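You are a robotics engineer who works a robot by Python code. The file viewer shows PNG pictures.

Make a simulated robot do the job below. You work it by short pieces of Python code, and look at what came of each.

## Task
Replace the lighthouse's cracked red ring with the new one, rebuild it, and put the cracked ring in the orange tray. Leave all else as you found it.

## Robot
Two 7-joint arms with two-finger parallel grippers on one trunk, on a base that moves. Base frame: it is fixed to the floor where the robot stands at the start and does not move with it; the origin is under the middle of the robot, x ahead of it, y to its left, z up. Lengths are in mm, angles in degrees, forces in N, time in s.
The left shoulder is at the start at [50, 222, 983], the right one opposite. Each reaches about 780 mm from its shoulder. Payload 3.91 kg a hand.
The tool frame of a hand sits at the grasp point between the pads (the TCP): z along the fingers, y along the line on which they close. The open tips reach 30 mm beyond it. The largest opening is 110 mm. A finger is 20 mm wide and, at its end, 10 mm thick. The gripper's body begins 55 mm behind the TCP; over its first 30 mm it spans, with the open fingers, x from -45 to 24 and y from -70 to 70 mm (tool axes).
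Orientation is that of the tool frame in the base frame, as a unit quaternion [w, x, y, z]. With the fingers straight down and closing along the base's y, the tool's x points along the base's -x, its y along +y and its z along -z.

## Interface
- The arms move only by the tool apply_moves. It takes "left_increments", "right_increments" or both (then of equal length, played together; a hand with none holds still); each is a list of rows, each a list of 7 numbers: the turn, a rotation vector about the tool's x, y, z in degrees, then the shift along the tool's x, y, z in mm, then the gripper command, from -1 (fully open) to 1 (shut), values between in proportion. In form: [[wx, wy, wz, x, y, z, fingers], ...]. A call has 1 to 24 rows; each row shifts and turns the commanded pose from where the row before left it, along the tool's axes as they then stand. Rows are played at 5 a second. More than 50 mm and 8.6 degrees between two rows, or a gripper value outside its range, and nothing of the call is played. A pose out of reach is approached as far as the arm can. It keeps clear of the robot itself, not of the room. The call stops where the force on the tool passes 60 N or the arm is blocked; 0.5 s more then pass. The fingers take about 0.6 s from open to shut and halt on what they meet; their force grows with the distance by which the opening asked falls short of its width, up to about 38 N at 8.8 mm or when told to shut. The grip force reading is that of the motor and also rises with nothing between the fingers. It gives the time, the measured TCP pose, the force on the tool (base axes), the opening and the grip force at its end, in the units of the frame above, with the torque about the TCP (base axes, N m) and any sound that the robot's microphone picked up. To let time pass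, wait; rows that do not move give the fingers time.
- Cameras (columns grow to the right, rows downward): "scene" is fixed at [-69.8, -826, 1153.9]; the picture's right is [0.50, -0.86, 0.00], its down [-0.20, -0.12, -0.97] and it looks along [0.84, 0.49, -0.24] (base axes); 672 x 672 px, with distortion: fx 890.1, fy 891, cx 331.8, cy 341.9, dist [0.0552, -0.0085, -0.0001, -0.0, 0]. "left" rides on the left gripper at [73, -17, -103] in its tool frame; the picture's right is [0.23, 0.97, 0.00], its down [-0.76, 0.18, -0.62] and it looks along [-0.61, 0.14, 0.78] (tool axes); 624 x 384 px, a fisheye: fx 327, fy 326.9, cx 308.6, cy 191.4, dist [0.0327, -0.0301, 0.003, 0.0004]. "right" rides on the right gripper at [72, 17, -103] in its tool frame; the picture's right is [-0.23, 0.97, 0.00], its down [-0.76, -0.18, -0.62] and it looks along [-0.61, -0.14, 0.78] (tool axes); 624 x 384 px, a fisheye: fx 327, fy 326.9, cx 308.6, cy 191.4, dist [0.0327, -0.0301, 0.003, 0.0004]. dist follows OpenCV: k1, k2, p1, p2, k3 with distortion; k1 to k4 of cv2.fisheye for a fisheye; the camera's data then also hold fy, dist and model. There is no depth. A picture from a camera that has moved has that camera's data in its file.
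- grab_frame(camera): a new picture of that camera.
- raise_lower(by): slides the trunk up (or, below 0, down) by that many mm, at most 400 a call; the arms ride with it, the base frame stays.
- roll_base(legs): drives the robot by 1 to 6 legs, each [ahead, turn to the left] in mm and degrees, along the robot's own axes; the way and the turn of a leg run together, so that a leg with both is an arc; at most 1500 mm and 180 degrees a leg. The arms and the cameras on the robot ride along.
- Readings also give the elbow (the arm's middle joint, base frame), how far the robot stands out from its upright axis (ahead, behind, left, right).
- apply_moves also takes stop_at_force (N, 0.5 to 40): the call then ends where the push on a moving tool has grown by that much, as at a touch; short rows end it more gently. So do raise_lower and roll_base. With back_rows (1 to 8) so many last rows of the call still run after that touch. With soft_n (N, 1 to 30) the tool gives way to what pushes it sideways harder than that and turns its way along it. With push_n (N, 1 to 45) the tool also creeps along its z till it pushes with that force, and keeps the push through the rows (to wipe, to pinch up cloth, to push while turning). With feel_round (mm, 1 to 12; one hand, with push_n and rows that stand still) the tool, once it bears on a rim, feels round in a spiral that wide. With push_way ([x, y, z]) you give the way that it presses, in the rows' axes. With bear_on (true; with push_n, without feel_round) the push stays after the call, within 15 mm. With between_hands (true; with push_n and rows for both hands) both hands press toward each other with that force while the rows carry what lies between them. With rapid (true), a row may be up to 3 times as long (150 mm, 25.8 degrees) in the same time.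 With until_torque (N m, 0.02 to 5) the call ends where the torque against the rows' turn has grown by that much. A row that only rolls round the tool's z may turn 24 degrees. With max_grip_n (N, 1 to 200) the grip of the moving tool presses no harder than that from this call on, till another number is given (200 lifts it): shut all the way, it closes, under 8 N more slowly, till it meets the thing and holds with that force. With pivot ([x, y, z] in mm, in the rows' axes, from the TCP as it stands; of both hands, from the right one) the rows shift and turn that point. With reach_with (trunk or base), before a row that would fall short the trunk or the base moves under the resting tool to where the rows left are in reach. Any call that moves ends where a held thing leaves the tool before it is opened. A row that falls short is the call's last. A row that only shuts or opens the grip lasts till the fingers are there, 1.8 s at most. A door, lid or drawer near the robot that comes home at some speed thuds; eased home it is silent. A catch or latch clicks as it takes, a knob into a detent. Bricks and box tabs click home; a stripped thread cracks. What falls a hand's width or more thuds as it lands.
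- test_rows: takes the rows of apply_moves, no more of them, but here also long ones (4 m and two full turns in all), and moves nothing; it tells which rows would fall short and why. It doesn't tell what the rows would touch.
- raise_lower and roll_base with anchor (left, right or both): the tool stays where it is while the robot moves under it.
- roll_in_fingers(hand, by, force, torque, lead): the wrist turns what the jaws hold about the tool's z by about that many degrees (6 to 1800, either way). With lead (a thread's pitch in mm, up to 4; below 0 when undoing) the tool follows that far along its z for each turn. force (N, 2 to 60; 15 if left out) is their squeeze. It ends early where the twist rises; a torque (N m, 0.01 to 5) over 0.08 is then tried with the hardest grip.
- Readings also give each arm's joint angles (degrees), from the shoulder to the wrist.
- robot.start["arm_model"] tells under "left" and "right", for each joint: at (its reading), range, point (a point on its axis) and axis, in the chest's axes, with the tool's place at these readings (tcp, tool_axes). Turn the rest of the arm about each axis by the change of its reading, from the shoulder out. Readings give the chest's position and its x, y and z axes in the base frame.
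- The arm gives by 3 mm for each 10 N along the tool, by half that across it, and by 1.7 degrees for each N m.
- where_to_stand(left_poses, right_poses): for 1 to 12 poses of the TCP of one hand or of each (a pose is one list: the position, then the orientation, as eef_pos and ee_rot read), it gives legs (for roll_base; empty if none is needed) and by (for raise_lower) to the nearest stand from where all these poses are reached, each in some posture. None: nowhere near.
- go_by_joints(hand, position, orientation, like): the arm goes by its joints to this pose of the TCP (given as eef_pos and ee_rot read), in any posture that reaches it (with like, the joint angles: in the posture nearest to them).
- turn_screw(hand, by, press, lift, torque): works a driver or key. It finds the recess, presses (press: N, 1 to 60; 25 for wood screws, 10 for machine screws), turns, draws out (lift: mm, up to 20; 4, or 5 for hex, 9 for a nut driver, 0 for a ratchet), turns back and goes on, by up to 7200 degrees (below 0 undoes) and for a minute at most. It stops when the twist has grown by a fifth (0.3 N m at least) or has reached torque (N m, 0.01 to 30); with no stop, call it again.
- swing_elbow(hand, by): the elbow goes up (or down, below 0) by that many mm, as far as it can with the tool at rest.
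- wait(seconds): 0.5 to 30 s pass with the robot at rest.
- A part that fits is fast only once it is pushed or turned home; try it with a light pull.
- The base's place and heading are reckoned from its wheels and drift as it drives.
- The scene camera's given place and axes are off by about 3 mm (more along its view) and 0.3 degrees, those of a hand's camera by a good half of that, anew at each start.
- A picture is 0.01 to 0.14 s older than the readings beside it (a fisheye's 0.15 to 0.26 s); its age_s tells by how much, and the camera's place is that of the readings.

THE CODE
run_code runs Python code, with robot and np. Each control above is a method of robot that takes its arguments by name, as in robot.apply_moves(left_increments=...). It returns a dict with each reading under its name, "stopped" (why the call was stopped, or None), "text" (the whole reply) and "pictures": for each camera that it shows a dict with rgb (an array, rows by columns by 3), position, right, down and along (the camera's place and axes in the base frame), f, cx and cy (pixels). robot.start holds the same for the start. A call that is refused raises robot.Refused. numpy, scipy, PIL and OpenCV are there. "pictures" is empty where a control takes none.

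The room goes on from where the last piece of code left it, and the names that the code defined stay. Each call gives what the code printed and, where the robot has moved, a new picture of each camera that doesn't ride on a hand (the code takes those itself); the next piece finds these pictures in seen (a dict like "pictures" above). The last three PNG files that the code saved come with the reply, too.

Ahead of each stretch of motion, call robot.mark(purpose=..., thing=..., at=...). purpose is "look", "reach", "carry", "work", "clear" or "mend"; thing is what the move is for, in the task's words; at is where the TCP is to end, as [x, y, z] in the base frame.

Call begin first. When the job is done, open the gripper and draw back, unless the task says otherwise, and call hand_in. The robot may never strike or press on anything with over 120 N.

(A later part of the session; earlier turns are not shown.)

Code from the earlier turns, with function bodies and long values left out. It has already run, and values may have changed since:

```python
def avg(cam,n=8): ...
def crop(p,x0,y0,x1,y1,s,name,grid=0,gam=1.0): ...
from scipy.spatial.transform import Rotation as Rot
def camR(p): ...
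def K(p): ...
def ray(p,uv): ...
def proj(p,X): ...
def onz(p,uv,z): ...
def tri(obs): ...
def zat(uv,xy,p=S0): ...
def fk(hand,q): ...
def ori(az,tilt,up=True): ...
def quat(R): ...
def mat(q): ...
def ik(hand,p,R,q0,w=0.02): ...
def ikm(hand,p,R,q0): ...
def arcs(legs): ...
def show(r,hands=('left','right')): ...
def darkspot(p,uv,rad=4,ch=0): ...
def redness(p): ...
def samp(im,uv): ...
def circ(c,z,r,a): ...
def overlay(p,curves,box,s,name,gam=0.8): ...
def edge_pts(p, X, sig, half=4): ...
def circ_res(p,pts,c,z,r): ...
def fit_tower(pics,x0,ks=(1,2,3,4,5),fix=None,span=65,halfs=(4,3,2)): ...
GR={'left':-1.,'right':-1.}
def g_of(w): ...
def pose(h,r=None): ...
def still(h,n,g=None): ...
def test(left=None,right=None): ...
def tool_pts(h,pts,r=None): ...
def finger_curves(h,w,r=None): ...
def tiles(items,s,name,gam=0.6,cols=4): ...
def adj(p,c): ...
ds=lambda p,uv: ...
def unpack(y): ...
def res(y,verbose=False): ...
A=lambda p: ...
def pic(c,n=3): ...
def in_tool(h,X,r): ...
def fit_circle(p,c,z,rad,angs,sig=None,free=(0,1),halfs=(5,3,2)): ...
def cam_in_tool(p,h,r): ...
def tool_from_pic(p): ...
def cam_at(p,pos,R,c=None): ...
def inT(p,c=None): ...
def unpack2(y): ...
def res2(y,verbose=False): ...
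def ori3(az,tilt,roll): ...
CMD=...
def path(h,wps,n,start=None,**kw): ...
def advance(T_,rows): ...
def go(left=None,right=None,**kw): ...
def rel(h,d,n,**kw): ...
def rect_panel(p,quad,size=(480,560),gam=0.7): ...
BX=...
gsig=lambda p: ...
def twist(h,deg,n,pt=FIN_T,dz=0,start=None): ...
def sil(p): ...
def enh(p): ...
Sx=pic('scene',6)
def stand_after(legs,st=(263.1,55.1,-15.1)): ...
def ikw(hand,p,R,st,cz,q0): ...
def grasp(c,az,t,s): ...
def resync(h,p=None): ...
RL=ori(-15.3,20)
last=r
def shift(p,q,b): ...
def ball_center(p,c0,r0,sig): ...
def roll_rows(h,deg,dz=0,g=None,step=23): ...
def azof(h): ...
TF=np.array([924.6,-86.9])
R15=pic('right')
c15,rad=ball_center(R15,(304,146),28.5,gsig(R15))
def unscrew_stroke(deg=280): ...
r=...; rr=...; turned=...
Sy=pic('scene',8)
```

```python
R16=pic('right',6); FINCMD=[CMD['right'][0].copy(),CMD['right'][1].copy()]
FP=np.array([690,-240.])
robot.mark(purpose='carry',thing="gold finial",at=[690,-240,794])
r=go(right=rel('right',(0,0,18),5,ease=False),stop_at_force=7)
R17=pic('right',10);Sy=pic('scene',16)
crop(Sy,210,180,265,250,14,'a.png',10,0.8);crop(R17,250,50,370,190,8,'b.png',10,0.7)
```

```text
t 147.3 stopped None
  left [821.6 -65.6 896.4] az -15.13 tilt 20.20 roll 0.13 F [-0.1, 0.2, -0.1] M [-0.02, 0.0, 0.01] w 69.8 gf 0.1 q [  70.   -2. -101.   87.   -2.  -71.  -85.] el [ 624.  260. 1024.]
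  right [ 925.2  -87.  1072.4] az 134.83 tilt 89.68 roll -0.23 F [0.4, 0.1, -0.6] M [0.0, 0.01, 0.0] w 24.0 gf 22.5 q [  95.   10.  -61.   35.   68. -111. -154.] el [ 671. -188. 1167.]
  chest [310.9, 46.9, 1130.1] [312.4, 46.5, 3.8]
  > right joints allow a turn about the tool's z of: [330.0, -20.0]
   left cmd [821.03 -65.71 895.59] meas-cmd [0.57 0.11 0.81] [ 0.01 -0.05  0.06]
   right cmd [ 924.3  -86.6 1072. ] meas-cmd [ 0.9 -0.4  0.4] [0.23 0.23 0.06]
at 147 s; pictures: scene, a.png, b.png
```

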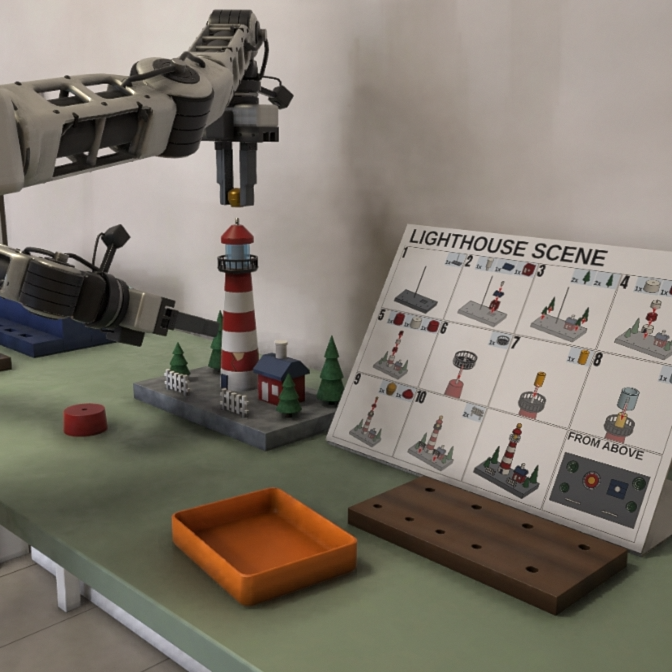

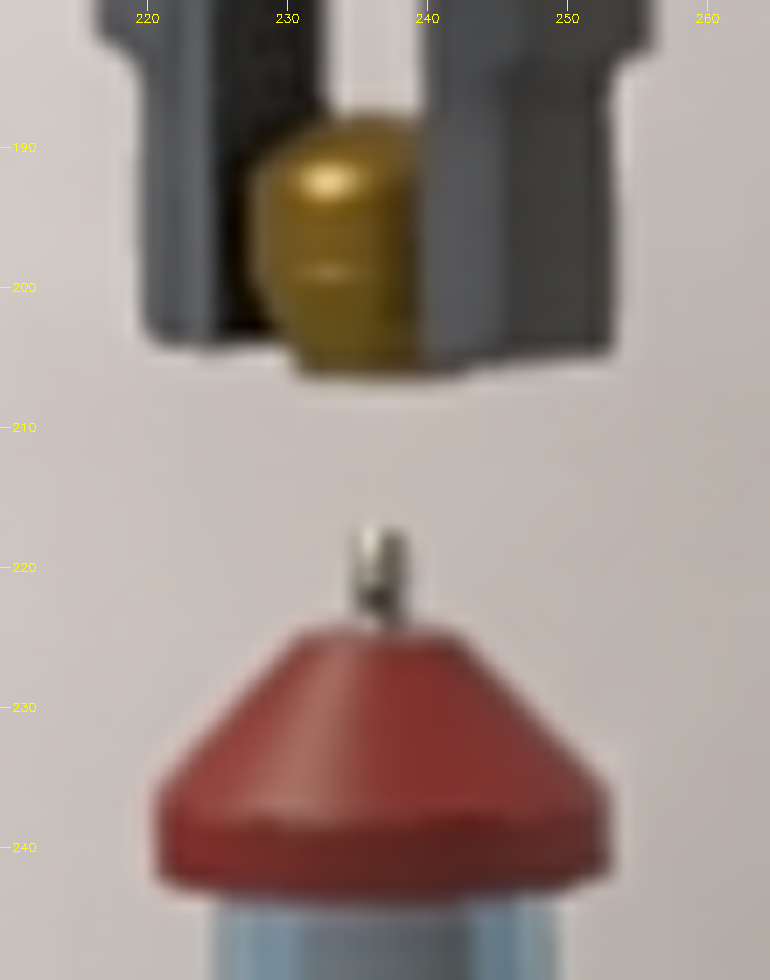

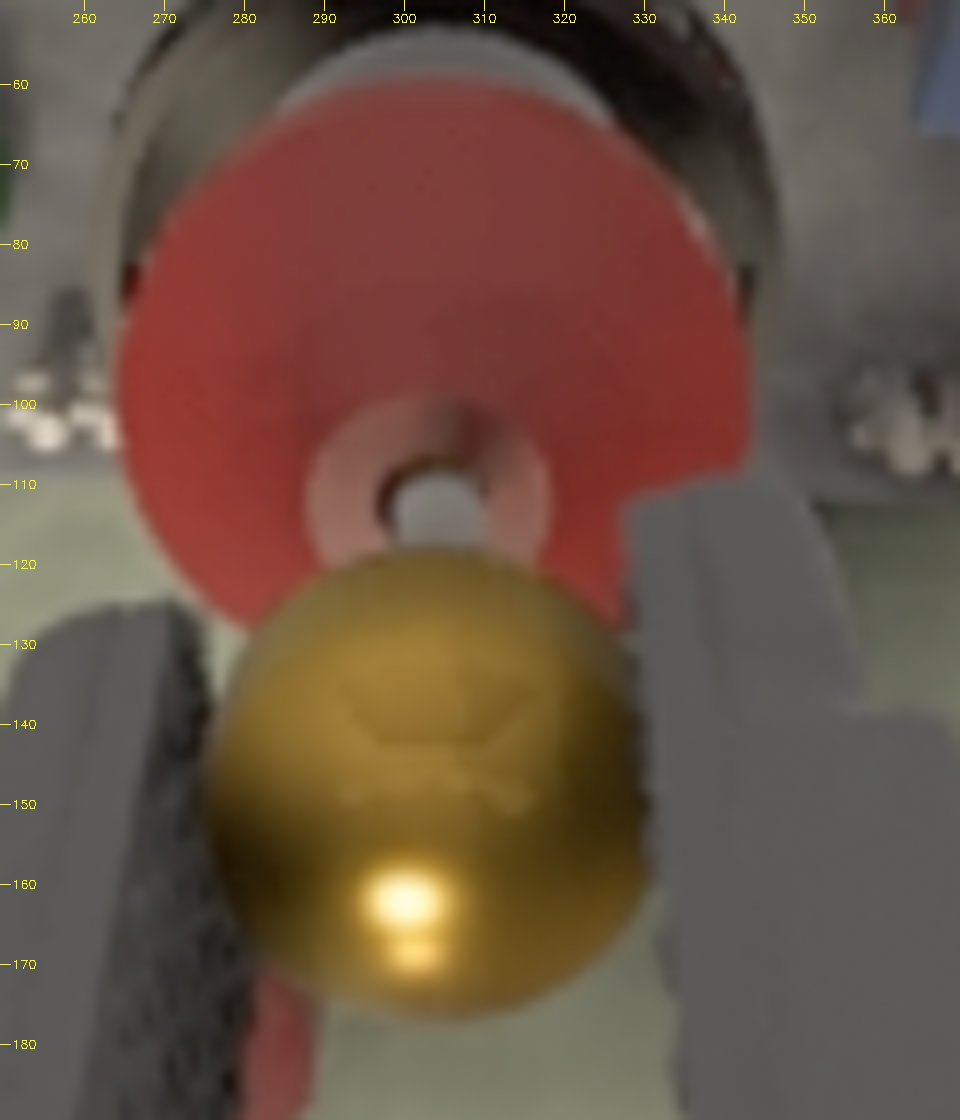

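```python
RP=ori(-35,90)
pl=np.array([924.2,-85.8,854.2])-17.5*RL[:,2]
rr=path('right',[((815,-205,1050),ori(-15,90)),((705,-240,900),RP),((690,-240,806),RP)],17)
l=still('left',6)+path('left',[(pl,RL)],11,grip=g_of(66))
test(l,rr)
robot.mark(purpose='carry',thing="gold finial",at=[690,-240,794])
go(l,rr)
L18=pic('left',5);R18=pic('right',5)
def ring_in_tool(p,h,ks=(3,4),z0=783.4,span=55):
    out=[]
    for k in ks:
        y,e=fit_circle(cam_at(p,*CMD[h]),(924.2,-86),z0+28*k,29.5-2*k,[(-span,span)],free=(0,1,2)); t=CMD[h][1].T@(y[:3]-CMD[h][0]); print(k,y,round(e,2),t); out.append((y,t))
    return out
ring_in_tool(L18,'left')
crop(L18,0,0,624,384,2,'a.png',50,.7);crop(R18,0,0,624,384,2,'b.png',50,.7)
```

```text
every row is in reach
t 151.2 stopped None
  left [908.7 -81.6 862.6] az -15.38 tilt 20.30 roll 0.10 F [-0.9, 0.1, 0.0] M [-0.02, 0.05, 0.0] w 66.0 gf 0.1 q [  68.  -11. -100.   57.   -2.  -50.  -85.] el [ 618.  217. 1010.]
  right [ 689.1 -241.6  807. ] az -152.28 tilt 89.84 roll 0.14 F [0.3, -0.1, -0.3] M [0.02, 0.0, 0.01] w 24.0 gf 22.6 q [ 74.  72. -97. 116.  75. -72. -95.] el [ 500. -437. 1088.]
  chest [310.7, 48.4, 1121.8] [312.4, 46.5, 3.8]
  > left joints allow a turn about the tool's z of: [120.0, -160.0]
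  > right joints allow a turn about the tool's z of: [260.0, -70.0]
   left cmd [908.34 -81.46 860.19] meas-cmd [ 0.36 -0.14  2.41] [-0.02  0.31 -0.05]
   right cmd [ 690. -240.  806.] meas-cmd [-0.9 -1.6  1. ] [-0.07  0.14  0.45]
3 [922.91 -85.25 867.9   23.5 ] 0.09 [12.4  -0.19 11.51]
4 [922.34 -85.11 895.8   21.5 ] 0.1 [38.42 -0.17  1.42]
at 151 s; pictures: scene, a.png, b.png
```

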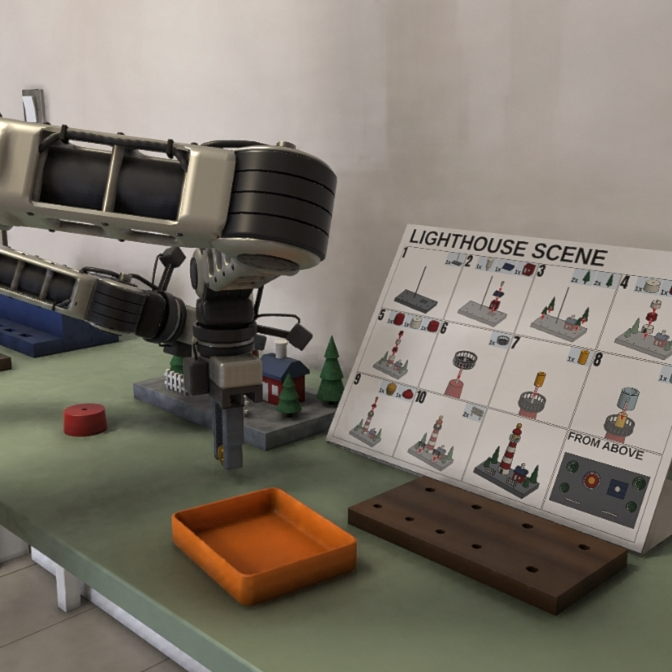

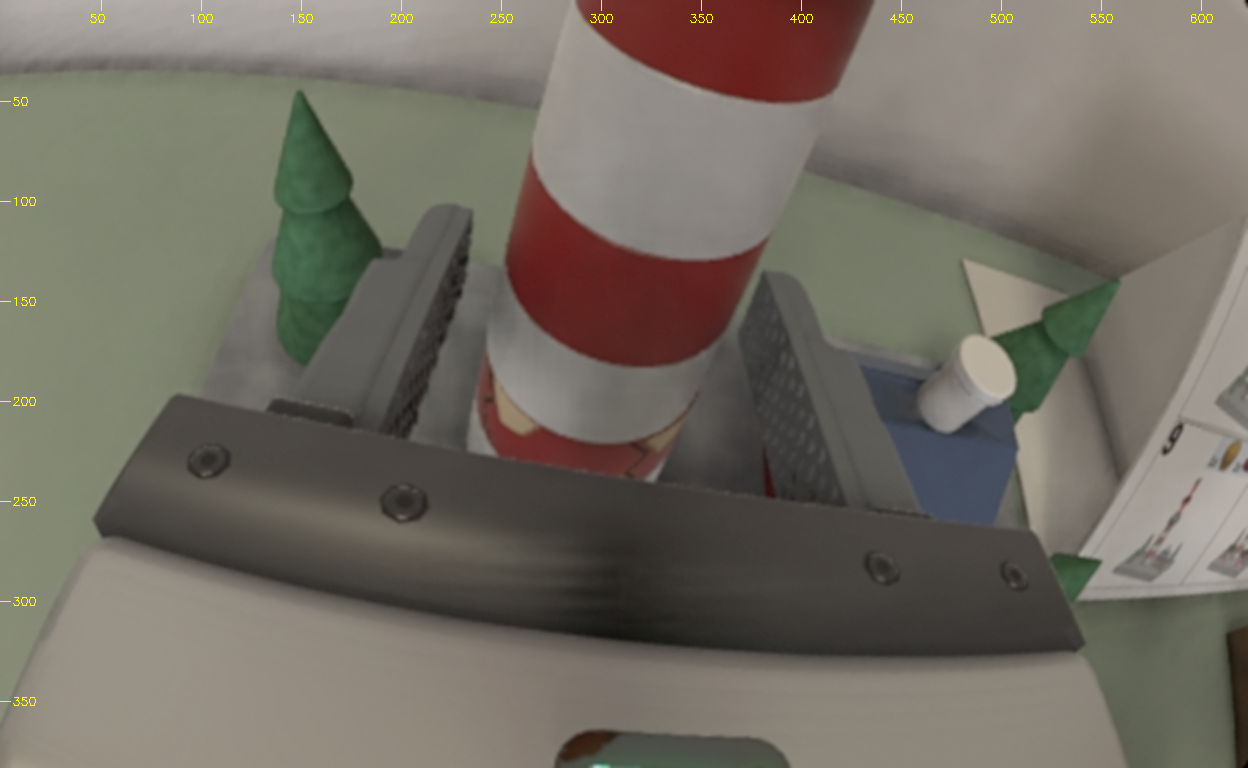

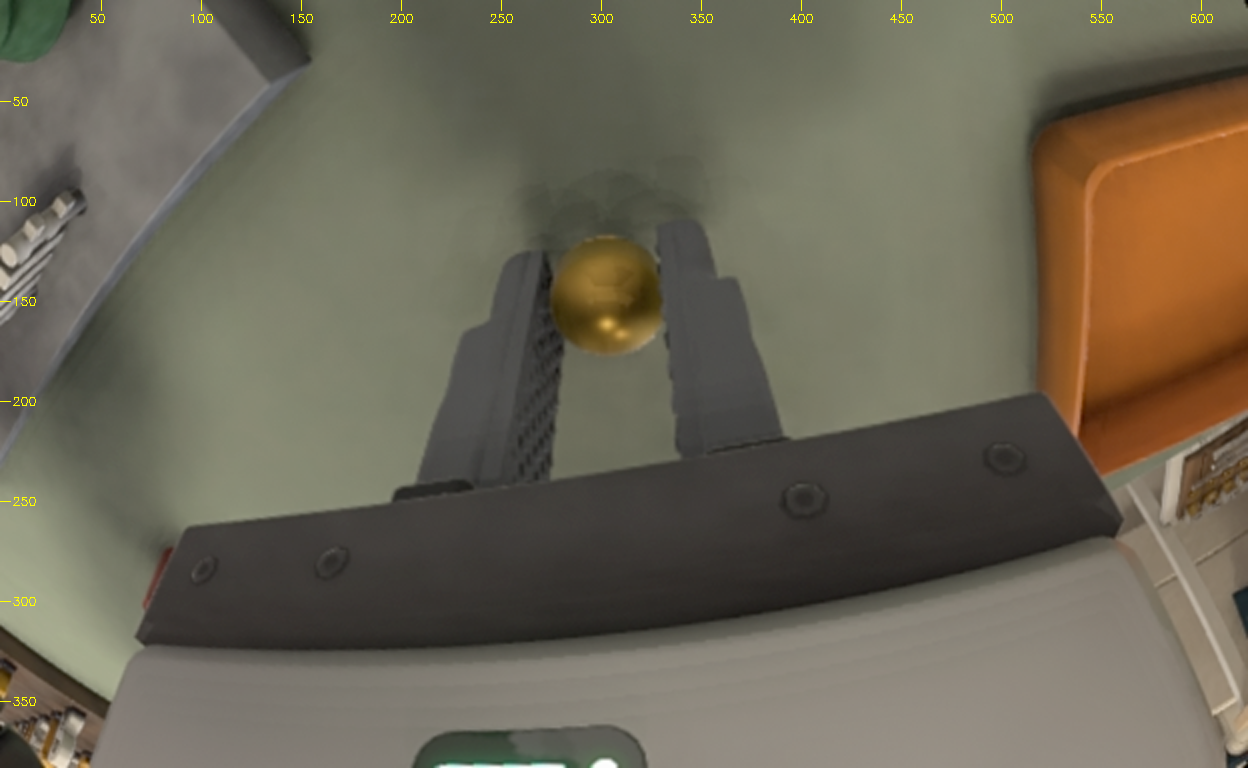

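```python
r=go(right=rel('right',(0,0,-8),2,ease=False)+rel('right',(0,0,-9),7,ease=False),stop_at_force=2.0)
R19=pic('right',5);Sy=pic('scene',6)
crop(Sy,195,420,275,500,9,'a.png',10,0.7);crop(R19,250,80,370,200,6,'b.png',10,0.7)
```

```text
t 153.4 stopped stopped in row 9 (right hand): the force on the tool changed by as much as was asked; the commanded pose now lies on the row's line, as far along as the tool got
  left [908.9 -81.2 862.6] az -15.38 tilt 20.30 roll 0.10 F [0.5, -0.4, 0.2] M [-0.01, -0.04, 0.01] w 66.0 gf 0.0 q [  68.  -11. -100.   57.   -2.  -50.  -85.] el [ 618.  217. 1010.]
  right [ 689.  -240.8  791.5] az -133.84 tilt 89.74 roll 0.25 F [-0.7, -0.3, 0.3] M [-0.03, 0.01, 0.0] w 24.0 gf 22.4 q [ 72.  71. -98. 114.  74. -71. -95.] el [ 503. -437. 1083.]
  chest [310.7, 48.4, 1121.8] [312.4, 46.5, 3.8]
  > right joints allow a turn about the tool's z of: [270.0, -80.0]
  > stopped in row 9 (right hand): the force on the tool changed by as much as was asked; the commanded pose now lies on the row's line, as far along as the tool got
   left cmd [908.34 -81.46 860.19] meas-cmd [0.56 0.26 2.41] [-0.02  0.31 -0.05]
   right cmd [ 689.  -240.8  791.5] meas-cmd [0. 0. 0.] [-0.18  0.18  0.45]
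at 153 s; pictures: scene, a.png, b.png
```

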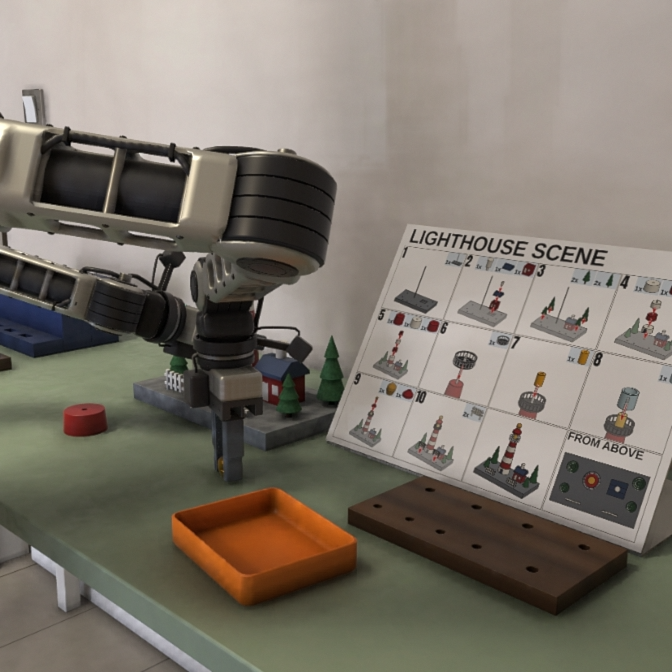

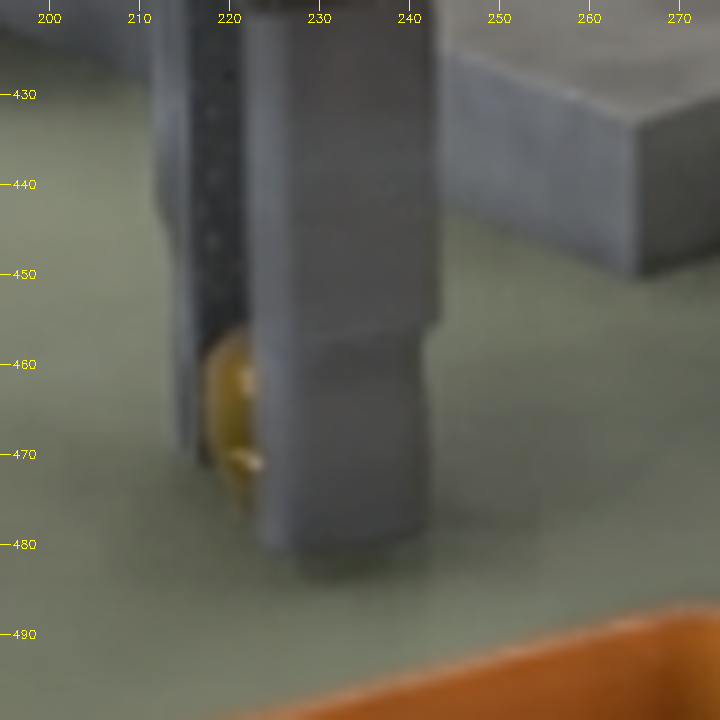

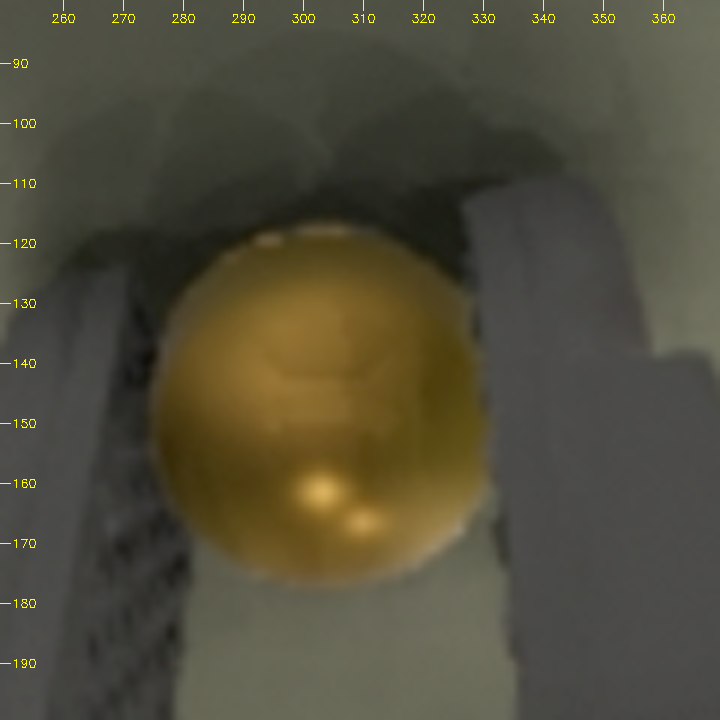

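```python
FPICK=[CMD['right'][0].copy(),CMD['right'][1].copy()]
robot.mark(purpose='clear',thing="gold finial",at=[700,-240,870])
rr=[[0,0,0,0,0,0,g_of(29)],[0,0,0,0,0,0,g_of(38)]]; GR['right']=g_of(38)
rr+=rel('right',(5,0,75),6,grip=g_of(70),gspan=(0.3,1))
l=[[0,0,0,0,-0.2,0,g_of(58)],[0,0,0,0,0,0,g_of(54)]]+still('left',6,1.)
go(l,rr,max_grip_n=200)
print(last.get('left_mean force'))
L20=pic('left',6);R20=pic('right',5)
ref20=ring_in_tool(L20,'left'); LGRASP=[CMD['left'][0].copy(),CMD['left'][1].copy()]
crop(L20,150,0,480,260,3,'a.png',20,0.7);crop(R20,0,0,624,384,2,'b.png',50,.7)
```

```text
t 155.8 stopped None
  left [908.8 -81.2 862.6] az -15.38 tilt 20.30 roll 0.10 F [0.0, 0.3, 0.9] M [0.03, -0.01, -0.01] w 49.5 gf 37.9 q [  68.  -11. -100.   57.   -2.  -50.  -85.] el [ 618.  217. 1010.]
  right [ 694.4 -241.5  868.8] az -0.00 tilt 90.00 roll 0.00 F [0.3, 0.7, 0.6] M [0.0, 0.01, 0.01] w 69.9 gf 0.0 q [ 80.  74. -91. 119.  82. -82. -96.] el [ 494. -446. 1106.]
  chest [310.7, 48.4, 1121.8] [312.4, 46.5, 3.8]
  > left joints allow a turn about the tool's z of: [120.0, -160.0]
  > right joints allow a turn about the tool's z of: [260.0, -70.0]
   left cmd [908.39 -81.27 860.19] meas-cmd [0.41 0.07 2.41] [-0.02  0.31 -0.05]
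   right cmd [ 694.  -240.8  866.5] meas-cmd [ 0.4 -0.7  2.3] [0.   0.   0.45]
None
3 [923.24 -85.47 867.63  23.5 ] 0.09 [12.27  0.14 11.96]
4 [922.67 -85.25 895.62  21.5 ] 0.11 [38.37  0.08  1.81]
at 156 s; pictures: scene, a.png, b.png
```

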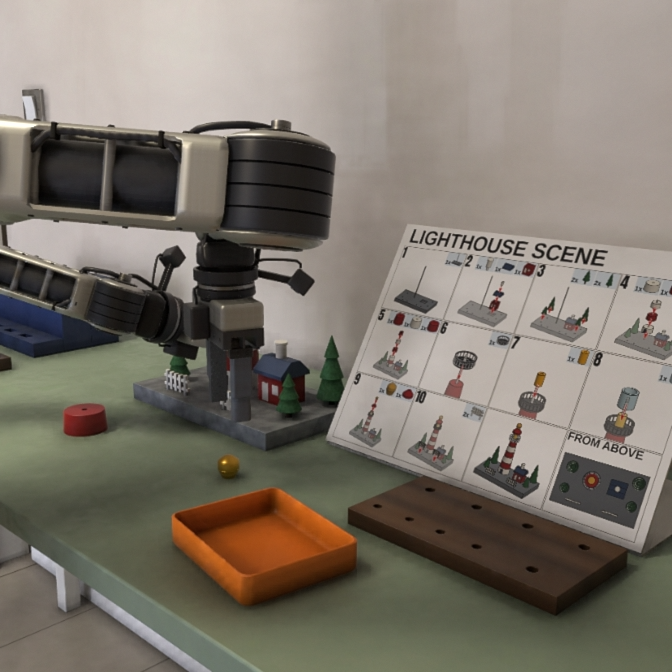

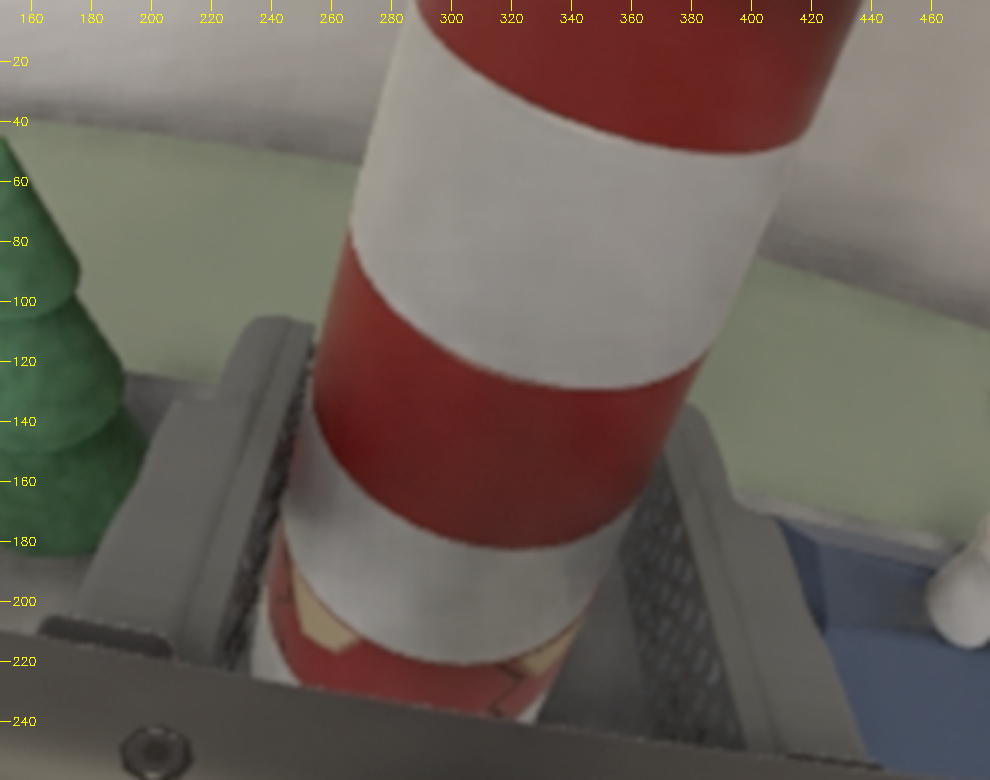

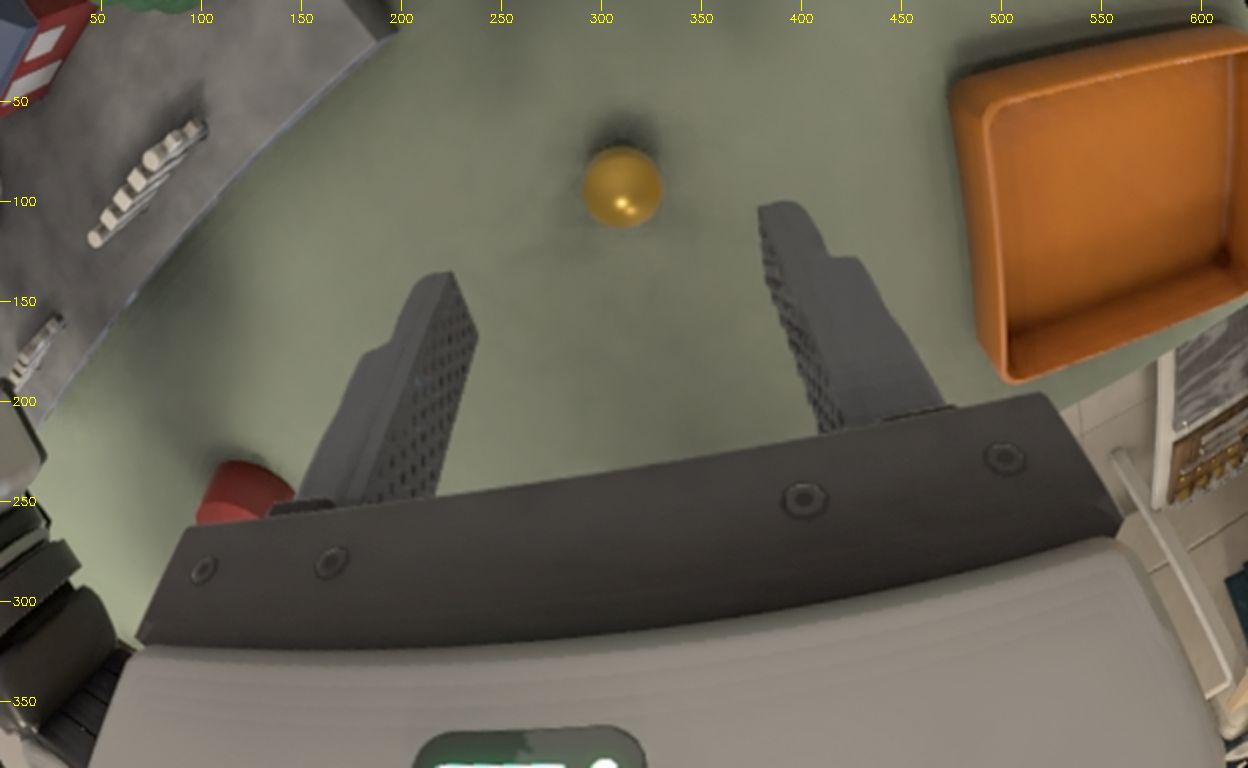

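```python
for p in (L18,L20):
    t,R=tool_from_pic(p); print(t-CMD['left'][0],np.degrees(Rot.from_matrix(R@CMD['left'][1].T).as_rotvec()))
Ravg=Rot.from_matrix([tool_from_pic(L20)[1],pose('left')[1],CMD['left'][1],CMD['left'][1]]).mean().as_matrix()
print(np.degrees(Rot.from_matrix(Ravg@CMD['left'][1].T).as_rotvec())); CMD['left'][1]=Ravg; LGRASP[1]=Ravg
test(rel('left',(0,0,200),10))
robot.mark(purpose='carry',thing="stack of parts above the cracked ring",at=[908,-81,1060])
r=go(rel('left',(0,0,70),16)+still('left',2),stop_at_force=6); print(r.get('left_mean force'))
L21=pic('left',6)
for k in (3,4):
    y,e=fit_circle(cam_at(L21,*LGRASP),(923,-85.4),783.4+28*k,29.5-2*k,[(-55,55)],free=(0,1,2)); print(k,y,round(e,2))
crop(L21,150,0,480,260,3,'a.png',20,0.7)
```

```text
[-0.1   0.64  1.71] [-0.01  0.34  0.04]
[0.   0.93 1.71] [0.08 0.3  0.07]
[0.01 0.15 0.01]
every row is in reach
t 159.8 stopped None
  left [908.3 -81.6 932.4] az -15.37 tilt 20.36 roll 0.11 F [0.2, -0.3, -2.0] M [0.02, 0.02, 0.0] w 49.5 gf 38.1 q [ 76.  -8. -96.  66.   7. -56. -93.] el [ 630.  231. 1047.]
  right [ 694.6 -241.5  868.3] az -0.00 tilt 90.00 roll 0.00 F [-0.2, -0.8, 0.0] M [0.01, -0.01, 0.01] w 69.9 gf 0.1 q [ 80.  74. -92. 119.  82. -81. -96.] el [ 494. -445. 1104.]
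  chest [310.9, 48.3, 1121.8] [312.4, 46.5, 3.8]
  > left joints allow a turn about the tool's z of: [120.0, -150.0]
   left cmd [908.39 -81.27 930.19] meas-cmd [-0.09 -0.33  2.21] [-0.03  0.23 -0.04]
   right cmd [ 694.  -240.8  866.5] meas-cmd [ 0.6 -0.7  1.8] [0.   0.   0.45]
[-0.43, -0.05, -1.76]
3 [923.19 -85.55 867.65  23.5 ] 0.09
4 [922.81 -85.45 895.45  21.5 ] 0.12
at 160 s; pictures: scene, a.png
```

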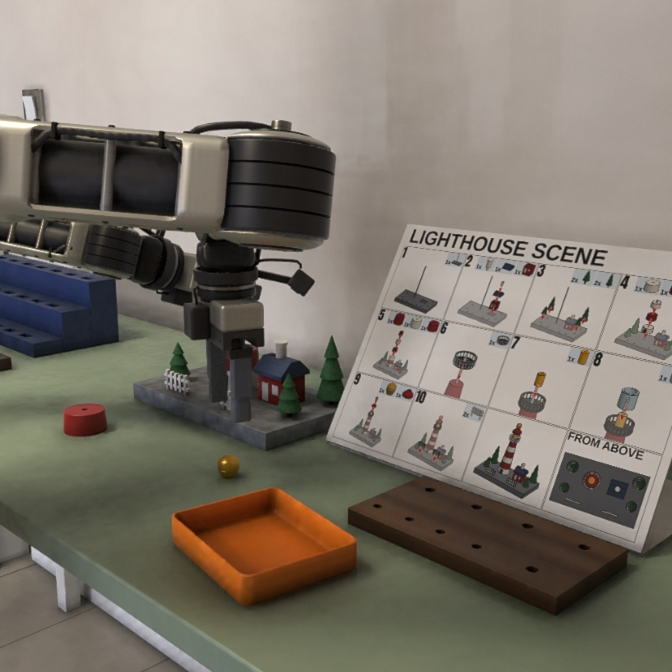

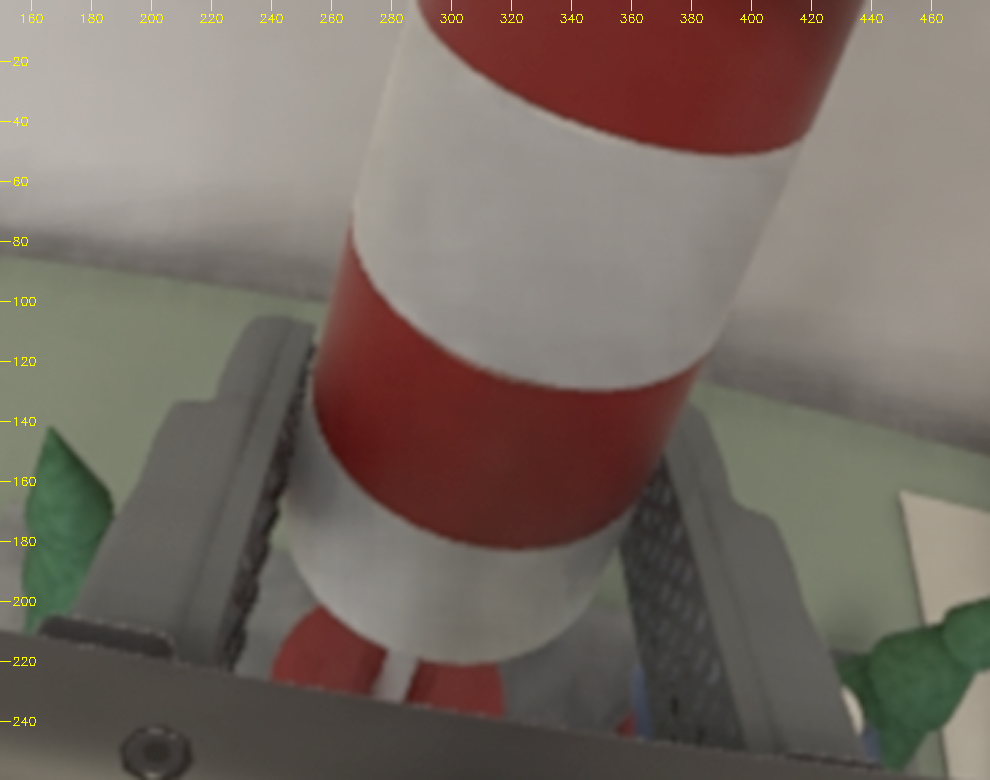

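```python
def stack_check(p):
    o=[]
    for k in (3,4):
        y,e=fit_circle(cam_at(p,*LGRASP),(923,-85.4),783.4+28*k,29.5-2*k,[(-55,55)],free=(0,1,2)); o.append(y[:3])
    for k,z,rad,sp in ((2,839.6,25.5,45),(5,923.6,19.5,40)):
        y,e=fit_circle(cam_at(p,*LGRASP),(923,-85.4),z,rad,[(-sp,sp)],free=(0,1)); o.append(y[:3])
    print('in-hand k3,k4,k2,k5',*o); return np.array(o)
stack_check(L21)
r=go(rel('left',(0,0,100),22)+still('left',2),stop_at_force=6); print(r.get('left_mean force'))
L22=pic('left',8);S22=pic('scene',8); C22=[CMD['left'][0].copy(),CMD['left'][1].copy()]
stack_check(L22)
crop(L22,0,0,624,384,2,'a.png',50,0.7)
```

```text
in-hand k3,k4,k2,k5 [923.19 -85.55 867.65] [922.81 -85.45 895.45] [923.27 -85.23 839.6 ] [922.33 -85.32 923.6 ]
t 165.2 stopped None
  left [ 909.7  -81.6 1031.7] az -15.56 tilt 20.45 roll 0.15 F [-1.5, -2.1, -1.8] M [0.04, 0.08, -0.05] w 49.5 gf 37.9 q [  85.   -7.  -89.   72.   19.  -61. -102.] el [ 640.  238. 1095.]
  right [ 694.5 -241.6  868.3] az -0.00 tilt 90.00 roll 0.00 F [-0.2, 0.3, -0.7] M [-0.02, 0.0, 0.01] w 69.9 gf 0.0 q [ 80.  74. -91. 119.  82. -81. -96.] el [ 494. -445. 1104.]
  chest [310.8, 48.2, 1121.8] [312.4, 46.5, 3.8]
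  > left joints allow a turn about the tool's z of: [110.0, -140.0]
   left cmd [ 908.39  -81.27 1030.19] meas-cmd [ 1.31 -0.33  1.51] [-0.04  0.32 -0.2 ]
   right cmd [ 694.  -240.8  866.5] meas-cmd [ 0.5 -0.8  1.8] [0.   0.   0.45]
[-1.97, -2.25, -2.95]
in-hand k3,k4,k2,k5 [923.19 -85.54 867.65] [922.9  -85.48 895.33] [923.31 -85.39 839.6 ] [922.31 -85.33 923.6 ]
at 165 s; pictures: scene, a.png
```

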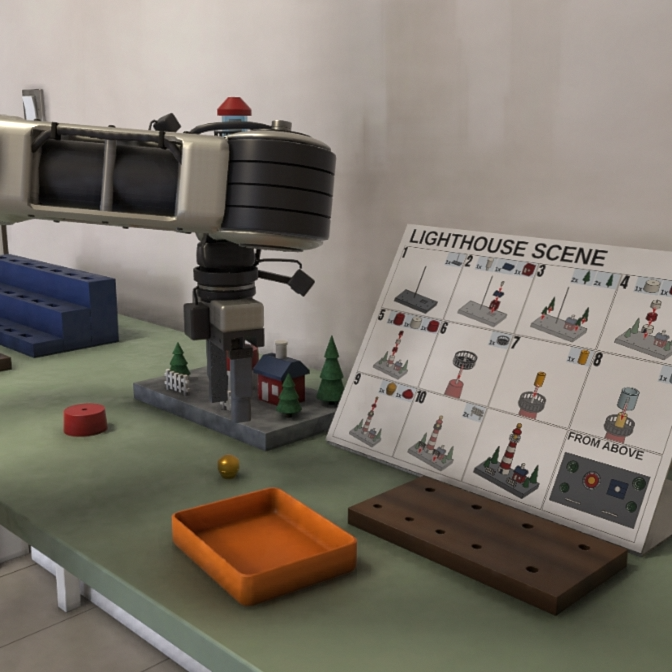

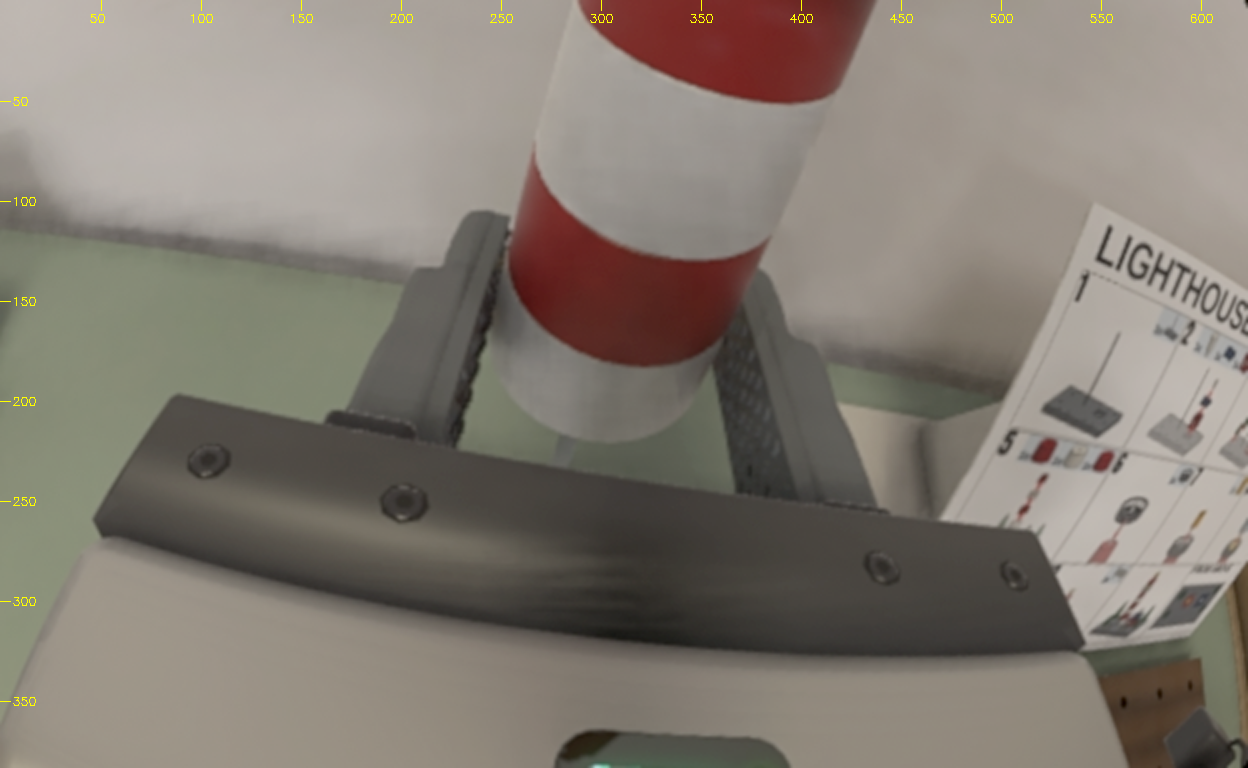

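```python
r=go(rel('left',(-0.9,-1.0,6),4)+still('left',3),quiet=True); print(r.get('left_mean force'),r['left_eef_pos'])
L23=pic('left',10);S23=pic('scene',10); C23=[CMD['left'][0].copy(),CMD['left'][1].copy()]
if np.hypot(*r['left_mean force'][:2])<1.2:
    r=go(rel('left',(0,0,24),10)+still('left',2),stop_at_force=6); print(r.get('left_mean force'))
    L24=pic('left',10);S24=pic('scene',10); C24=[CMD['left'][0].copy(),CMD['left'][1].copy()]
    stack_check(L24)
    tiles([(L21,240,180,100,70),(L22,240,180,100,70),(L23,240,180,100,70),(L24,240,180,100,70)],6,'a.png',0.7,2)
    crop(S24,190,60,290,150,8,'b.png',10,0.8)
```

```text
[0.02, 0.07, -1.56] [906.8, -82.3, 1038.0]
t 169.3 stopped None
  left [ 908.4  -82.3 1061.7] az -15.03 tilt 20.21 roll 0.04 F [-0.6, 0.2, -2.0] M [0.0, 0.01, -0.01] w 49.5 gf 38.5 q [  88.   -7.  -87.   72.   22.  -63. -104.] el [ 643.  235. 1114.]
  right [ 694.6 -241.5  868.3] az -0.00 tilt 90.00 roll 0.00 F [-1.0, 0.4, 1.4] M [0.0, -0.03, -0.01] w 69.9 gf 0.0 q [ 80.  74. -92. 119.  82. -81. -96.] el [ 494. -445. 1104.]
  chest [310.9, 48.4, 1121.8] [312.4, 46.5, 3.8]
  > left joints allow a turn about the tool's z of: [100.0, -150.0]
   left cmd [ 907.49  -82.27 1060.19] meas-cmd [ 0.91 -0.03  1.51] [0.01 0.06 0.27]
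   right cmd [ 694.  -240.8  866.5] meas-cmd [ 0.6 -0.7  1.8] [0.   0.   0.45]
[0.25, 0.14, -1.34]
in-hand k3,k4,k2,k5 [923.12 -85.51 867.77] [922.89 -85.47 895.34] [923.36 -85.3  839.6 ] [922.32 -85.3  923.6 ]
at 169 s; pictures: scene, _t.png, a.png, b.png
```

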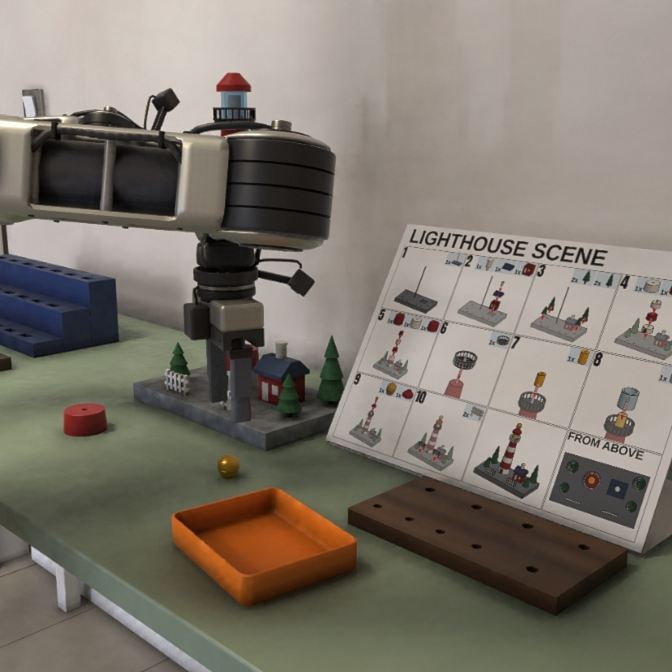

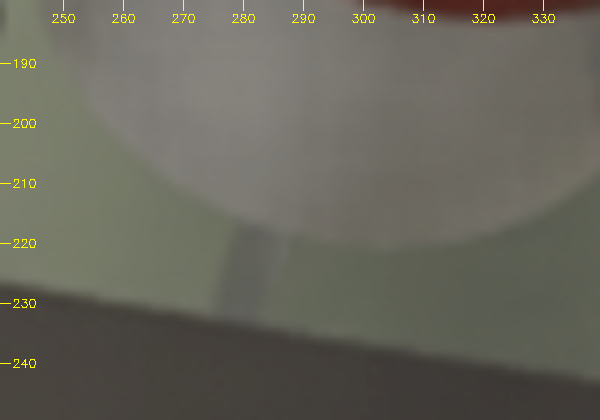

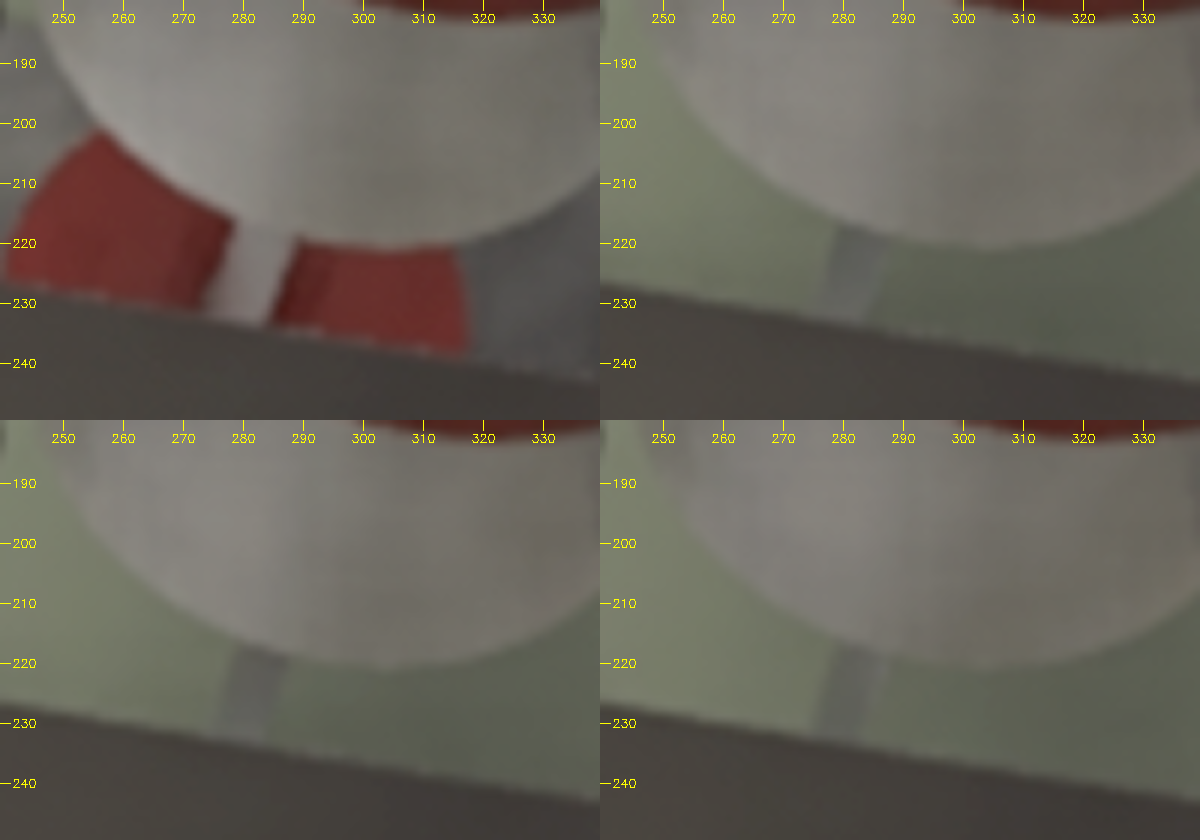

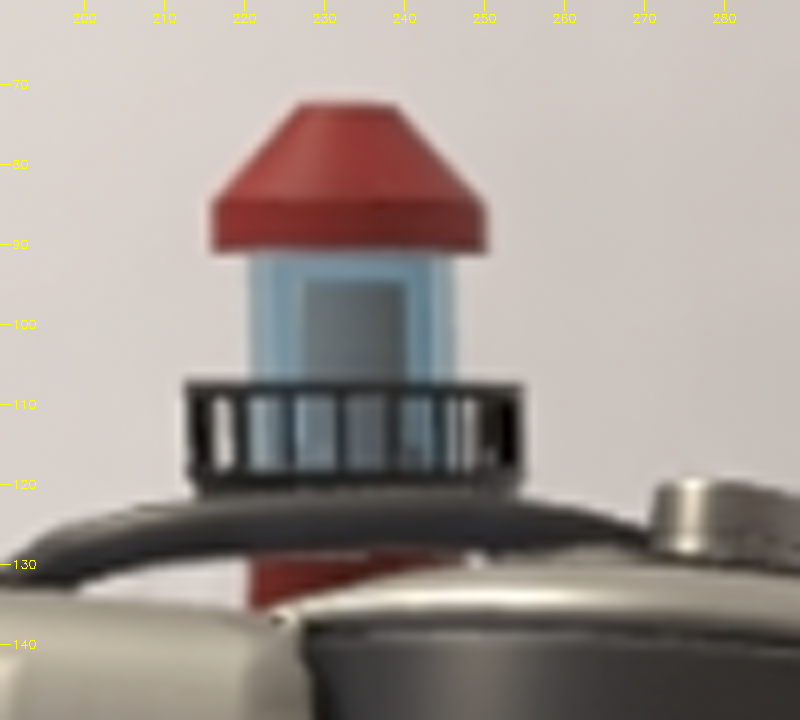

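```python
RC=ori(-14,35)
cr=np.array([924.3,-86.5,830.]); pr=cr-75*RC[:,2]
l=rel('left',(10,200,0),16)+still('left',6)
rr=still('right',6)+path('right',[((765,-160,897),ori(-22,62)),(pr,RC)],16,grip=g_of(72))
test(l,rr); print(pr)
robot.mark(purpose='reach',thing="cracked red ring",at=list(cr-18*RC[:,2]))
r=go(l,rr)
L25=pic('left',4);R25=pic('right',8);S25=pic('scene',8)
stack_check(L25)
crop(R25,0,0,624,384,2,'a.png',50,0.7)
```

```text
every row is in reach
[864.69 -71.64 873.02]
t 174.2 stopped None
  left [ 918.3  117.4 1062.1] az -15.10 tilt 20.22 roll -0.03 F [0.4, 0.3, -1.5] M [0.0, 0.07, 0.02] w 49.5 gf 37.9 q [  89.   29.  -87.   98.   27.  -54. -109.] el [ 608.  417. 1118.]
  right [863.9 -71.1 873.7] az -13.98 tilt 35.29 roll 0.22 F [-0.1, 0.6, -0.4] M [-0.01, 0.02, -0.02] w 71.2 gf 0.1 q [  78.   33. -102.  104.   20.  -83.  -77.] el [ 639. -301. 1065.]
  chest [311.5, 47.3, 1121.6] [312.4, 46.5, 3.8]
  > left joints allow a turn about the tool's z of: [130.0, -250.0]
  > right joints allow a turn about the tool's z of: [300.0, -130.0]
   left cmd [ 917.49  117.73 1060.19] meas-cmd [ 0.81 -0.33  1.91] [0.07 0.05 0.18]
   right cmd [864.69 -71.64 873.02] meas-cmd [-0.79  0.54  0.68] [-0.14  0.34  0.18]
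in-hand k3,k4,k2,k5 [923.34 -85.57 867.44] [922.65 -85.37 895.62] [923.33 -85.29 839.6 ] [922.34 -85.3  923.6 ]
at 174 s; pictures: scene, a.png
```

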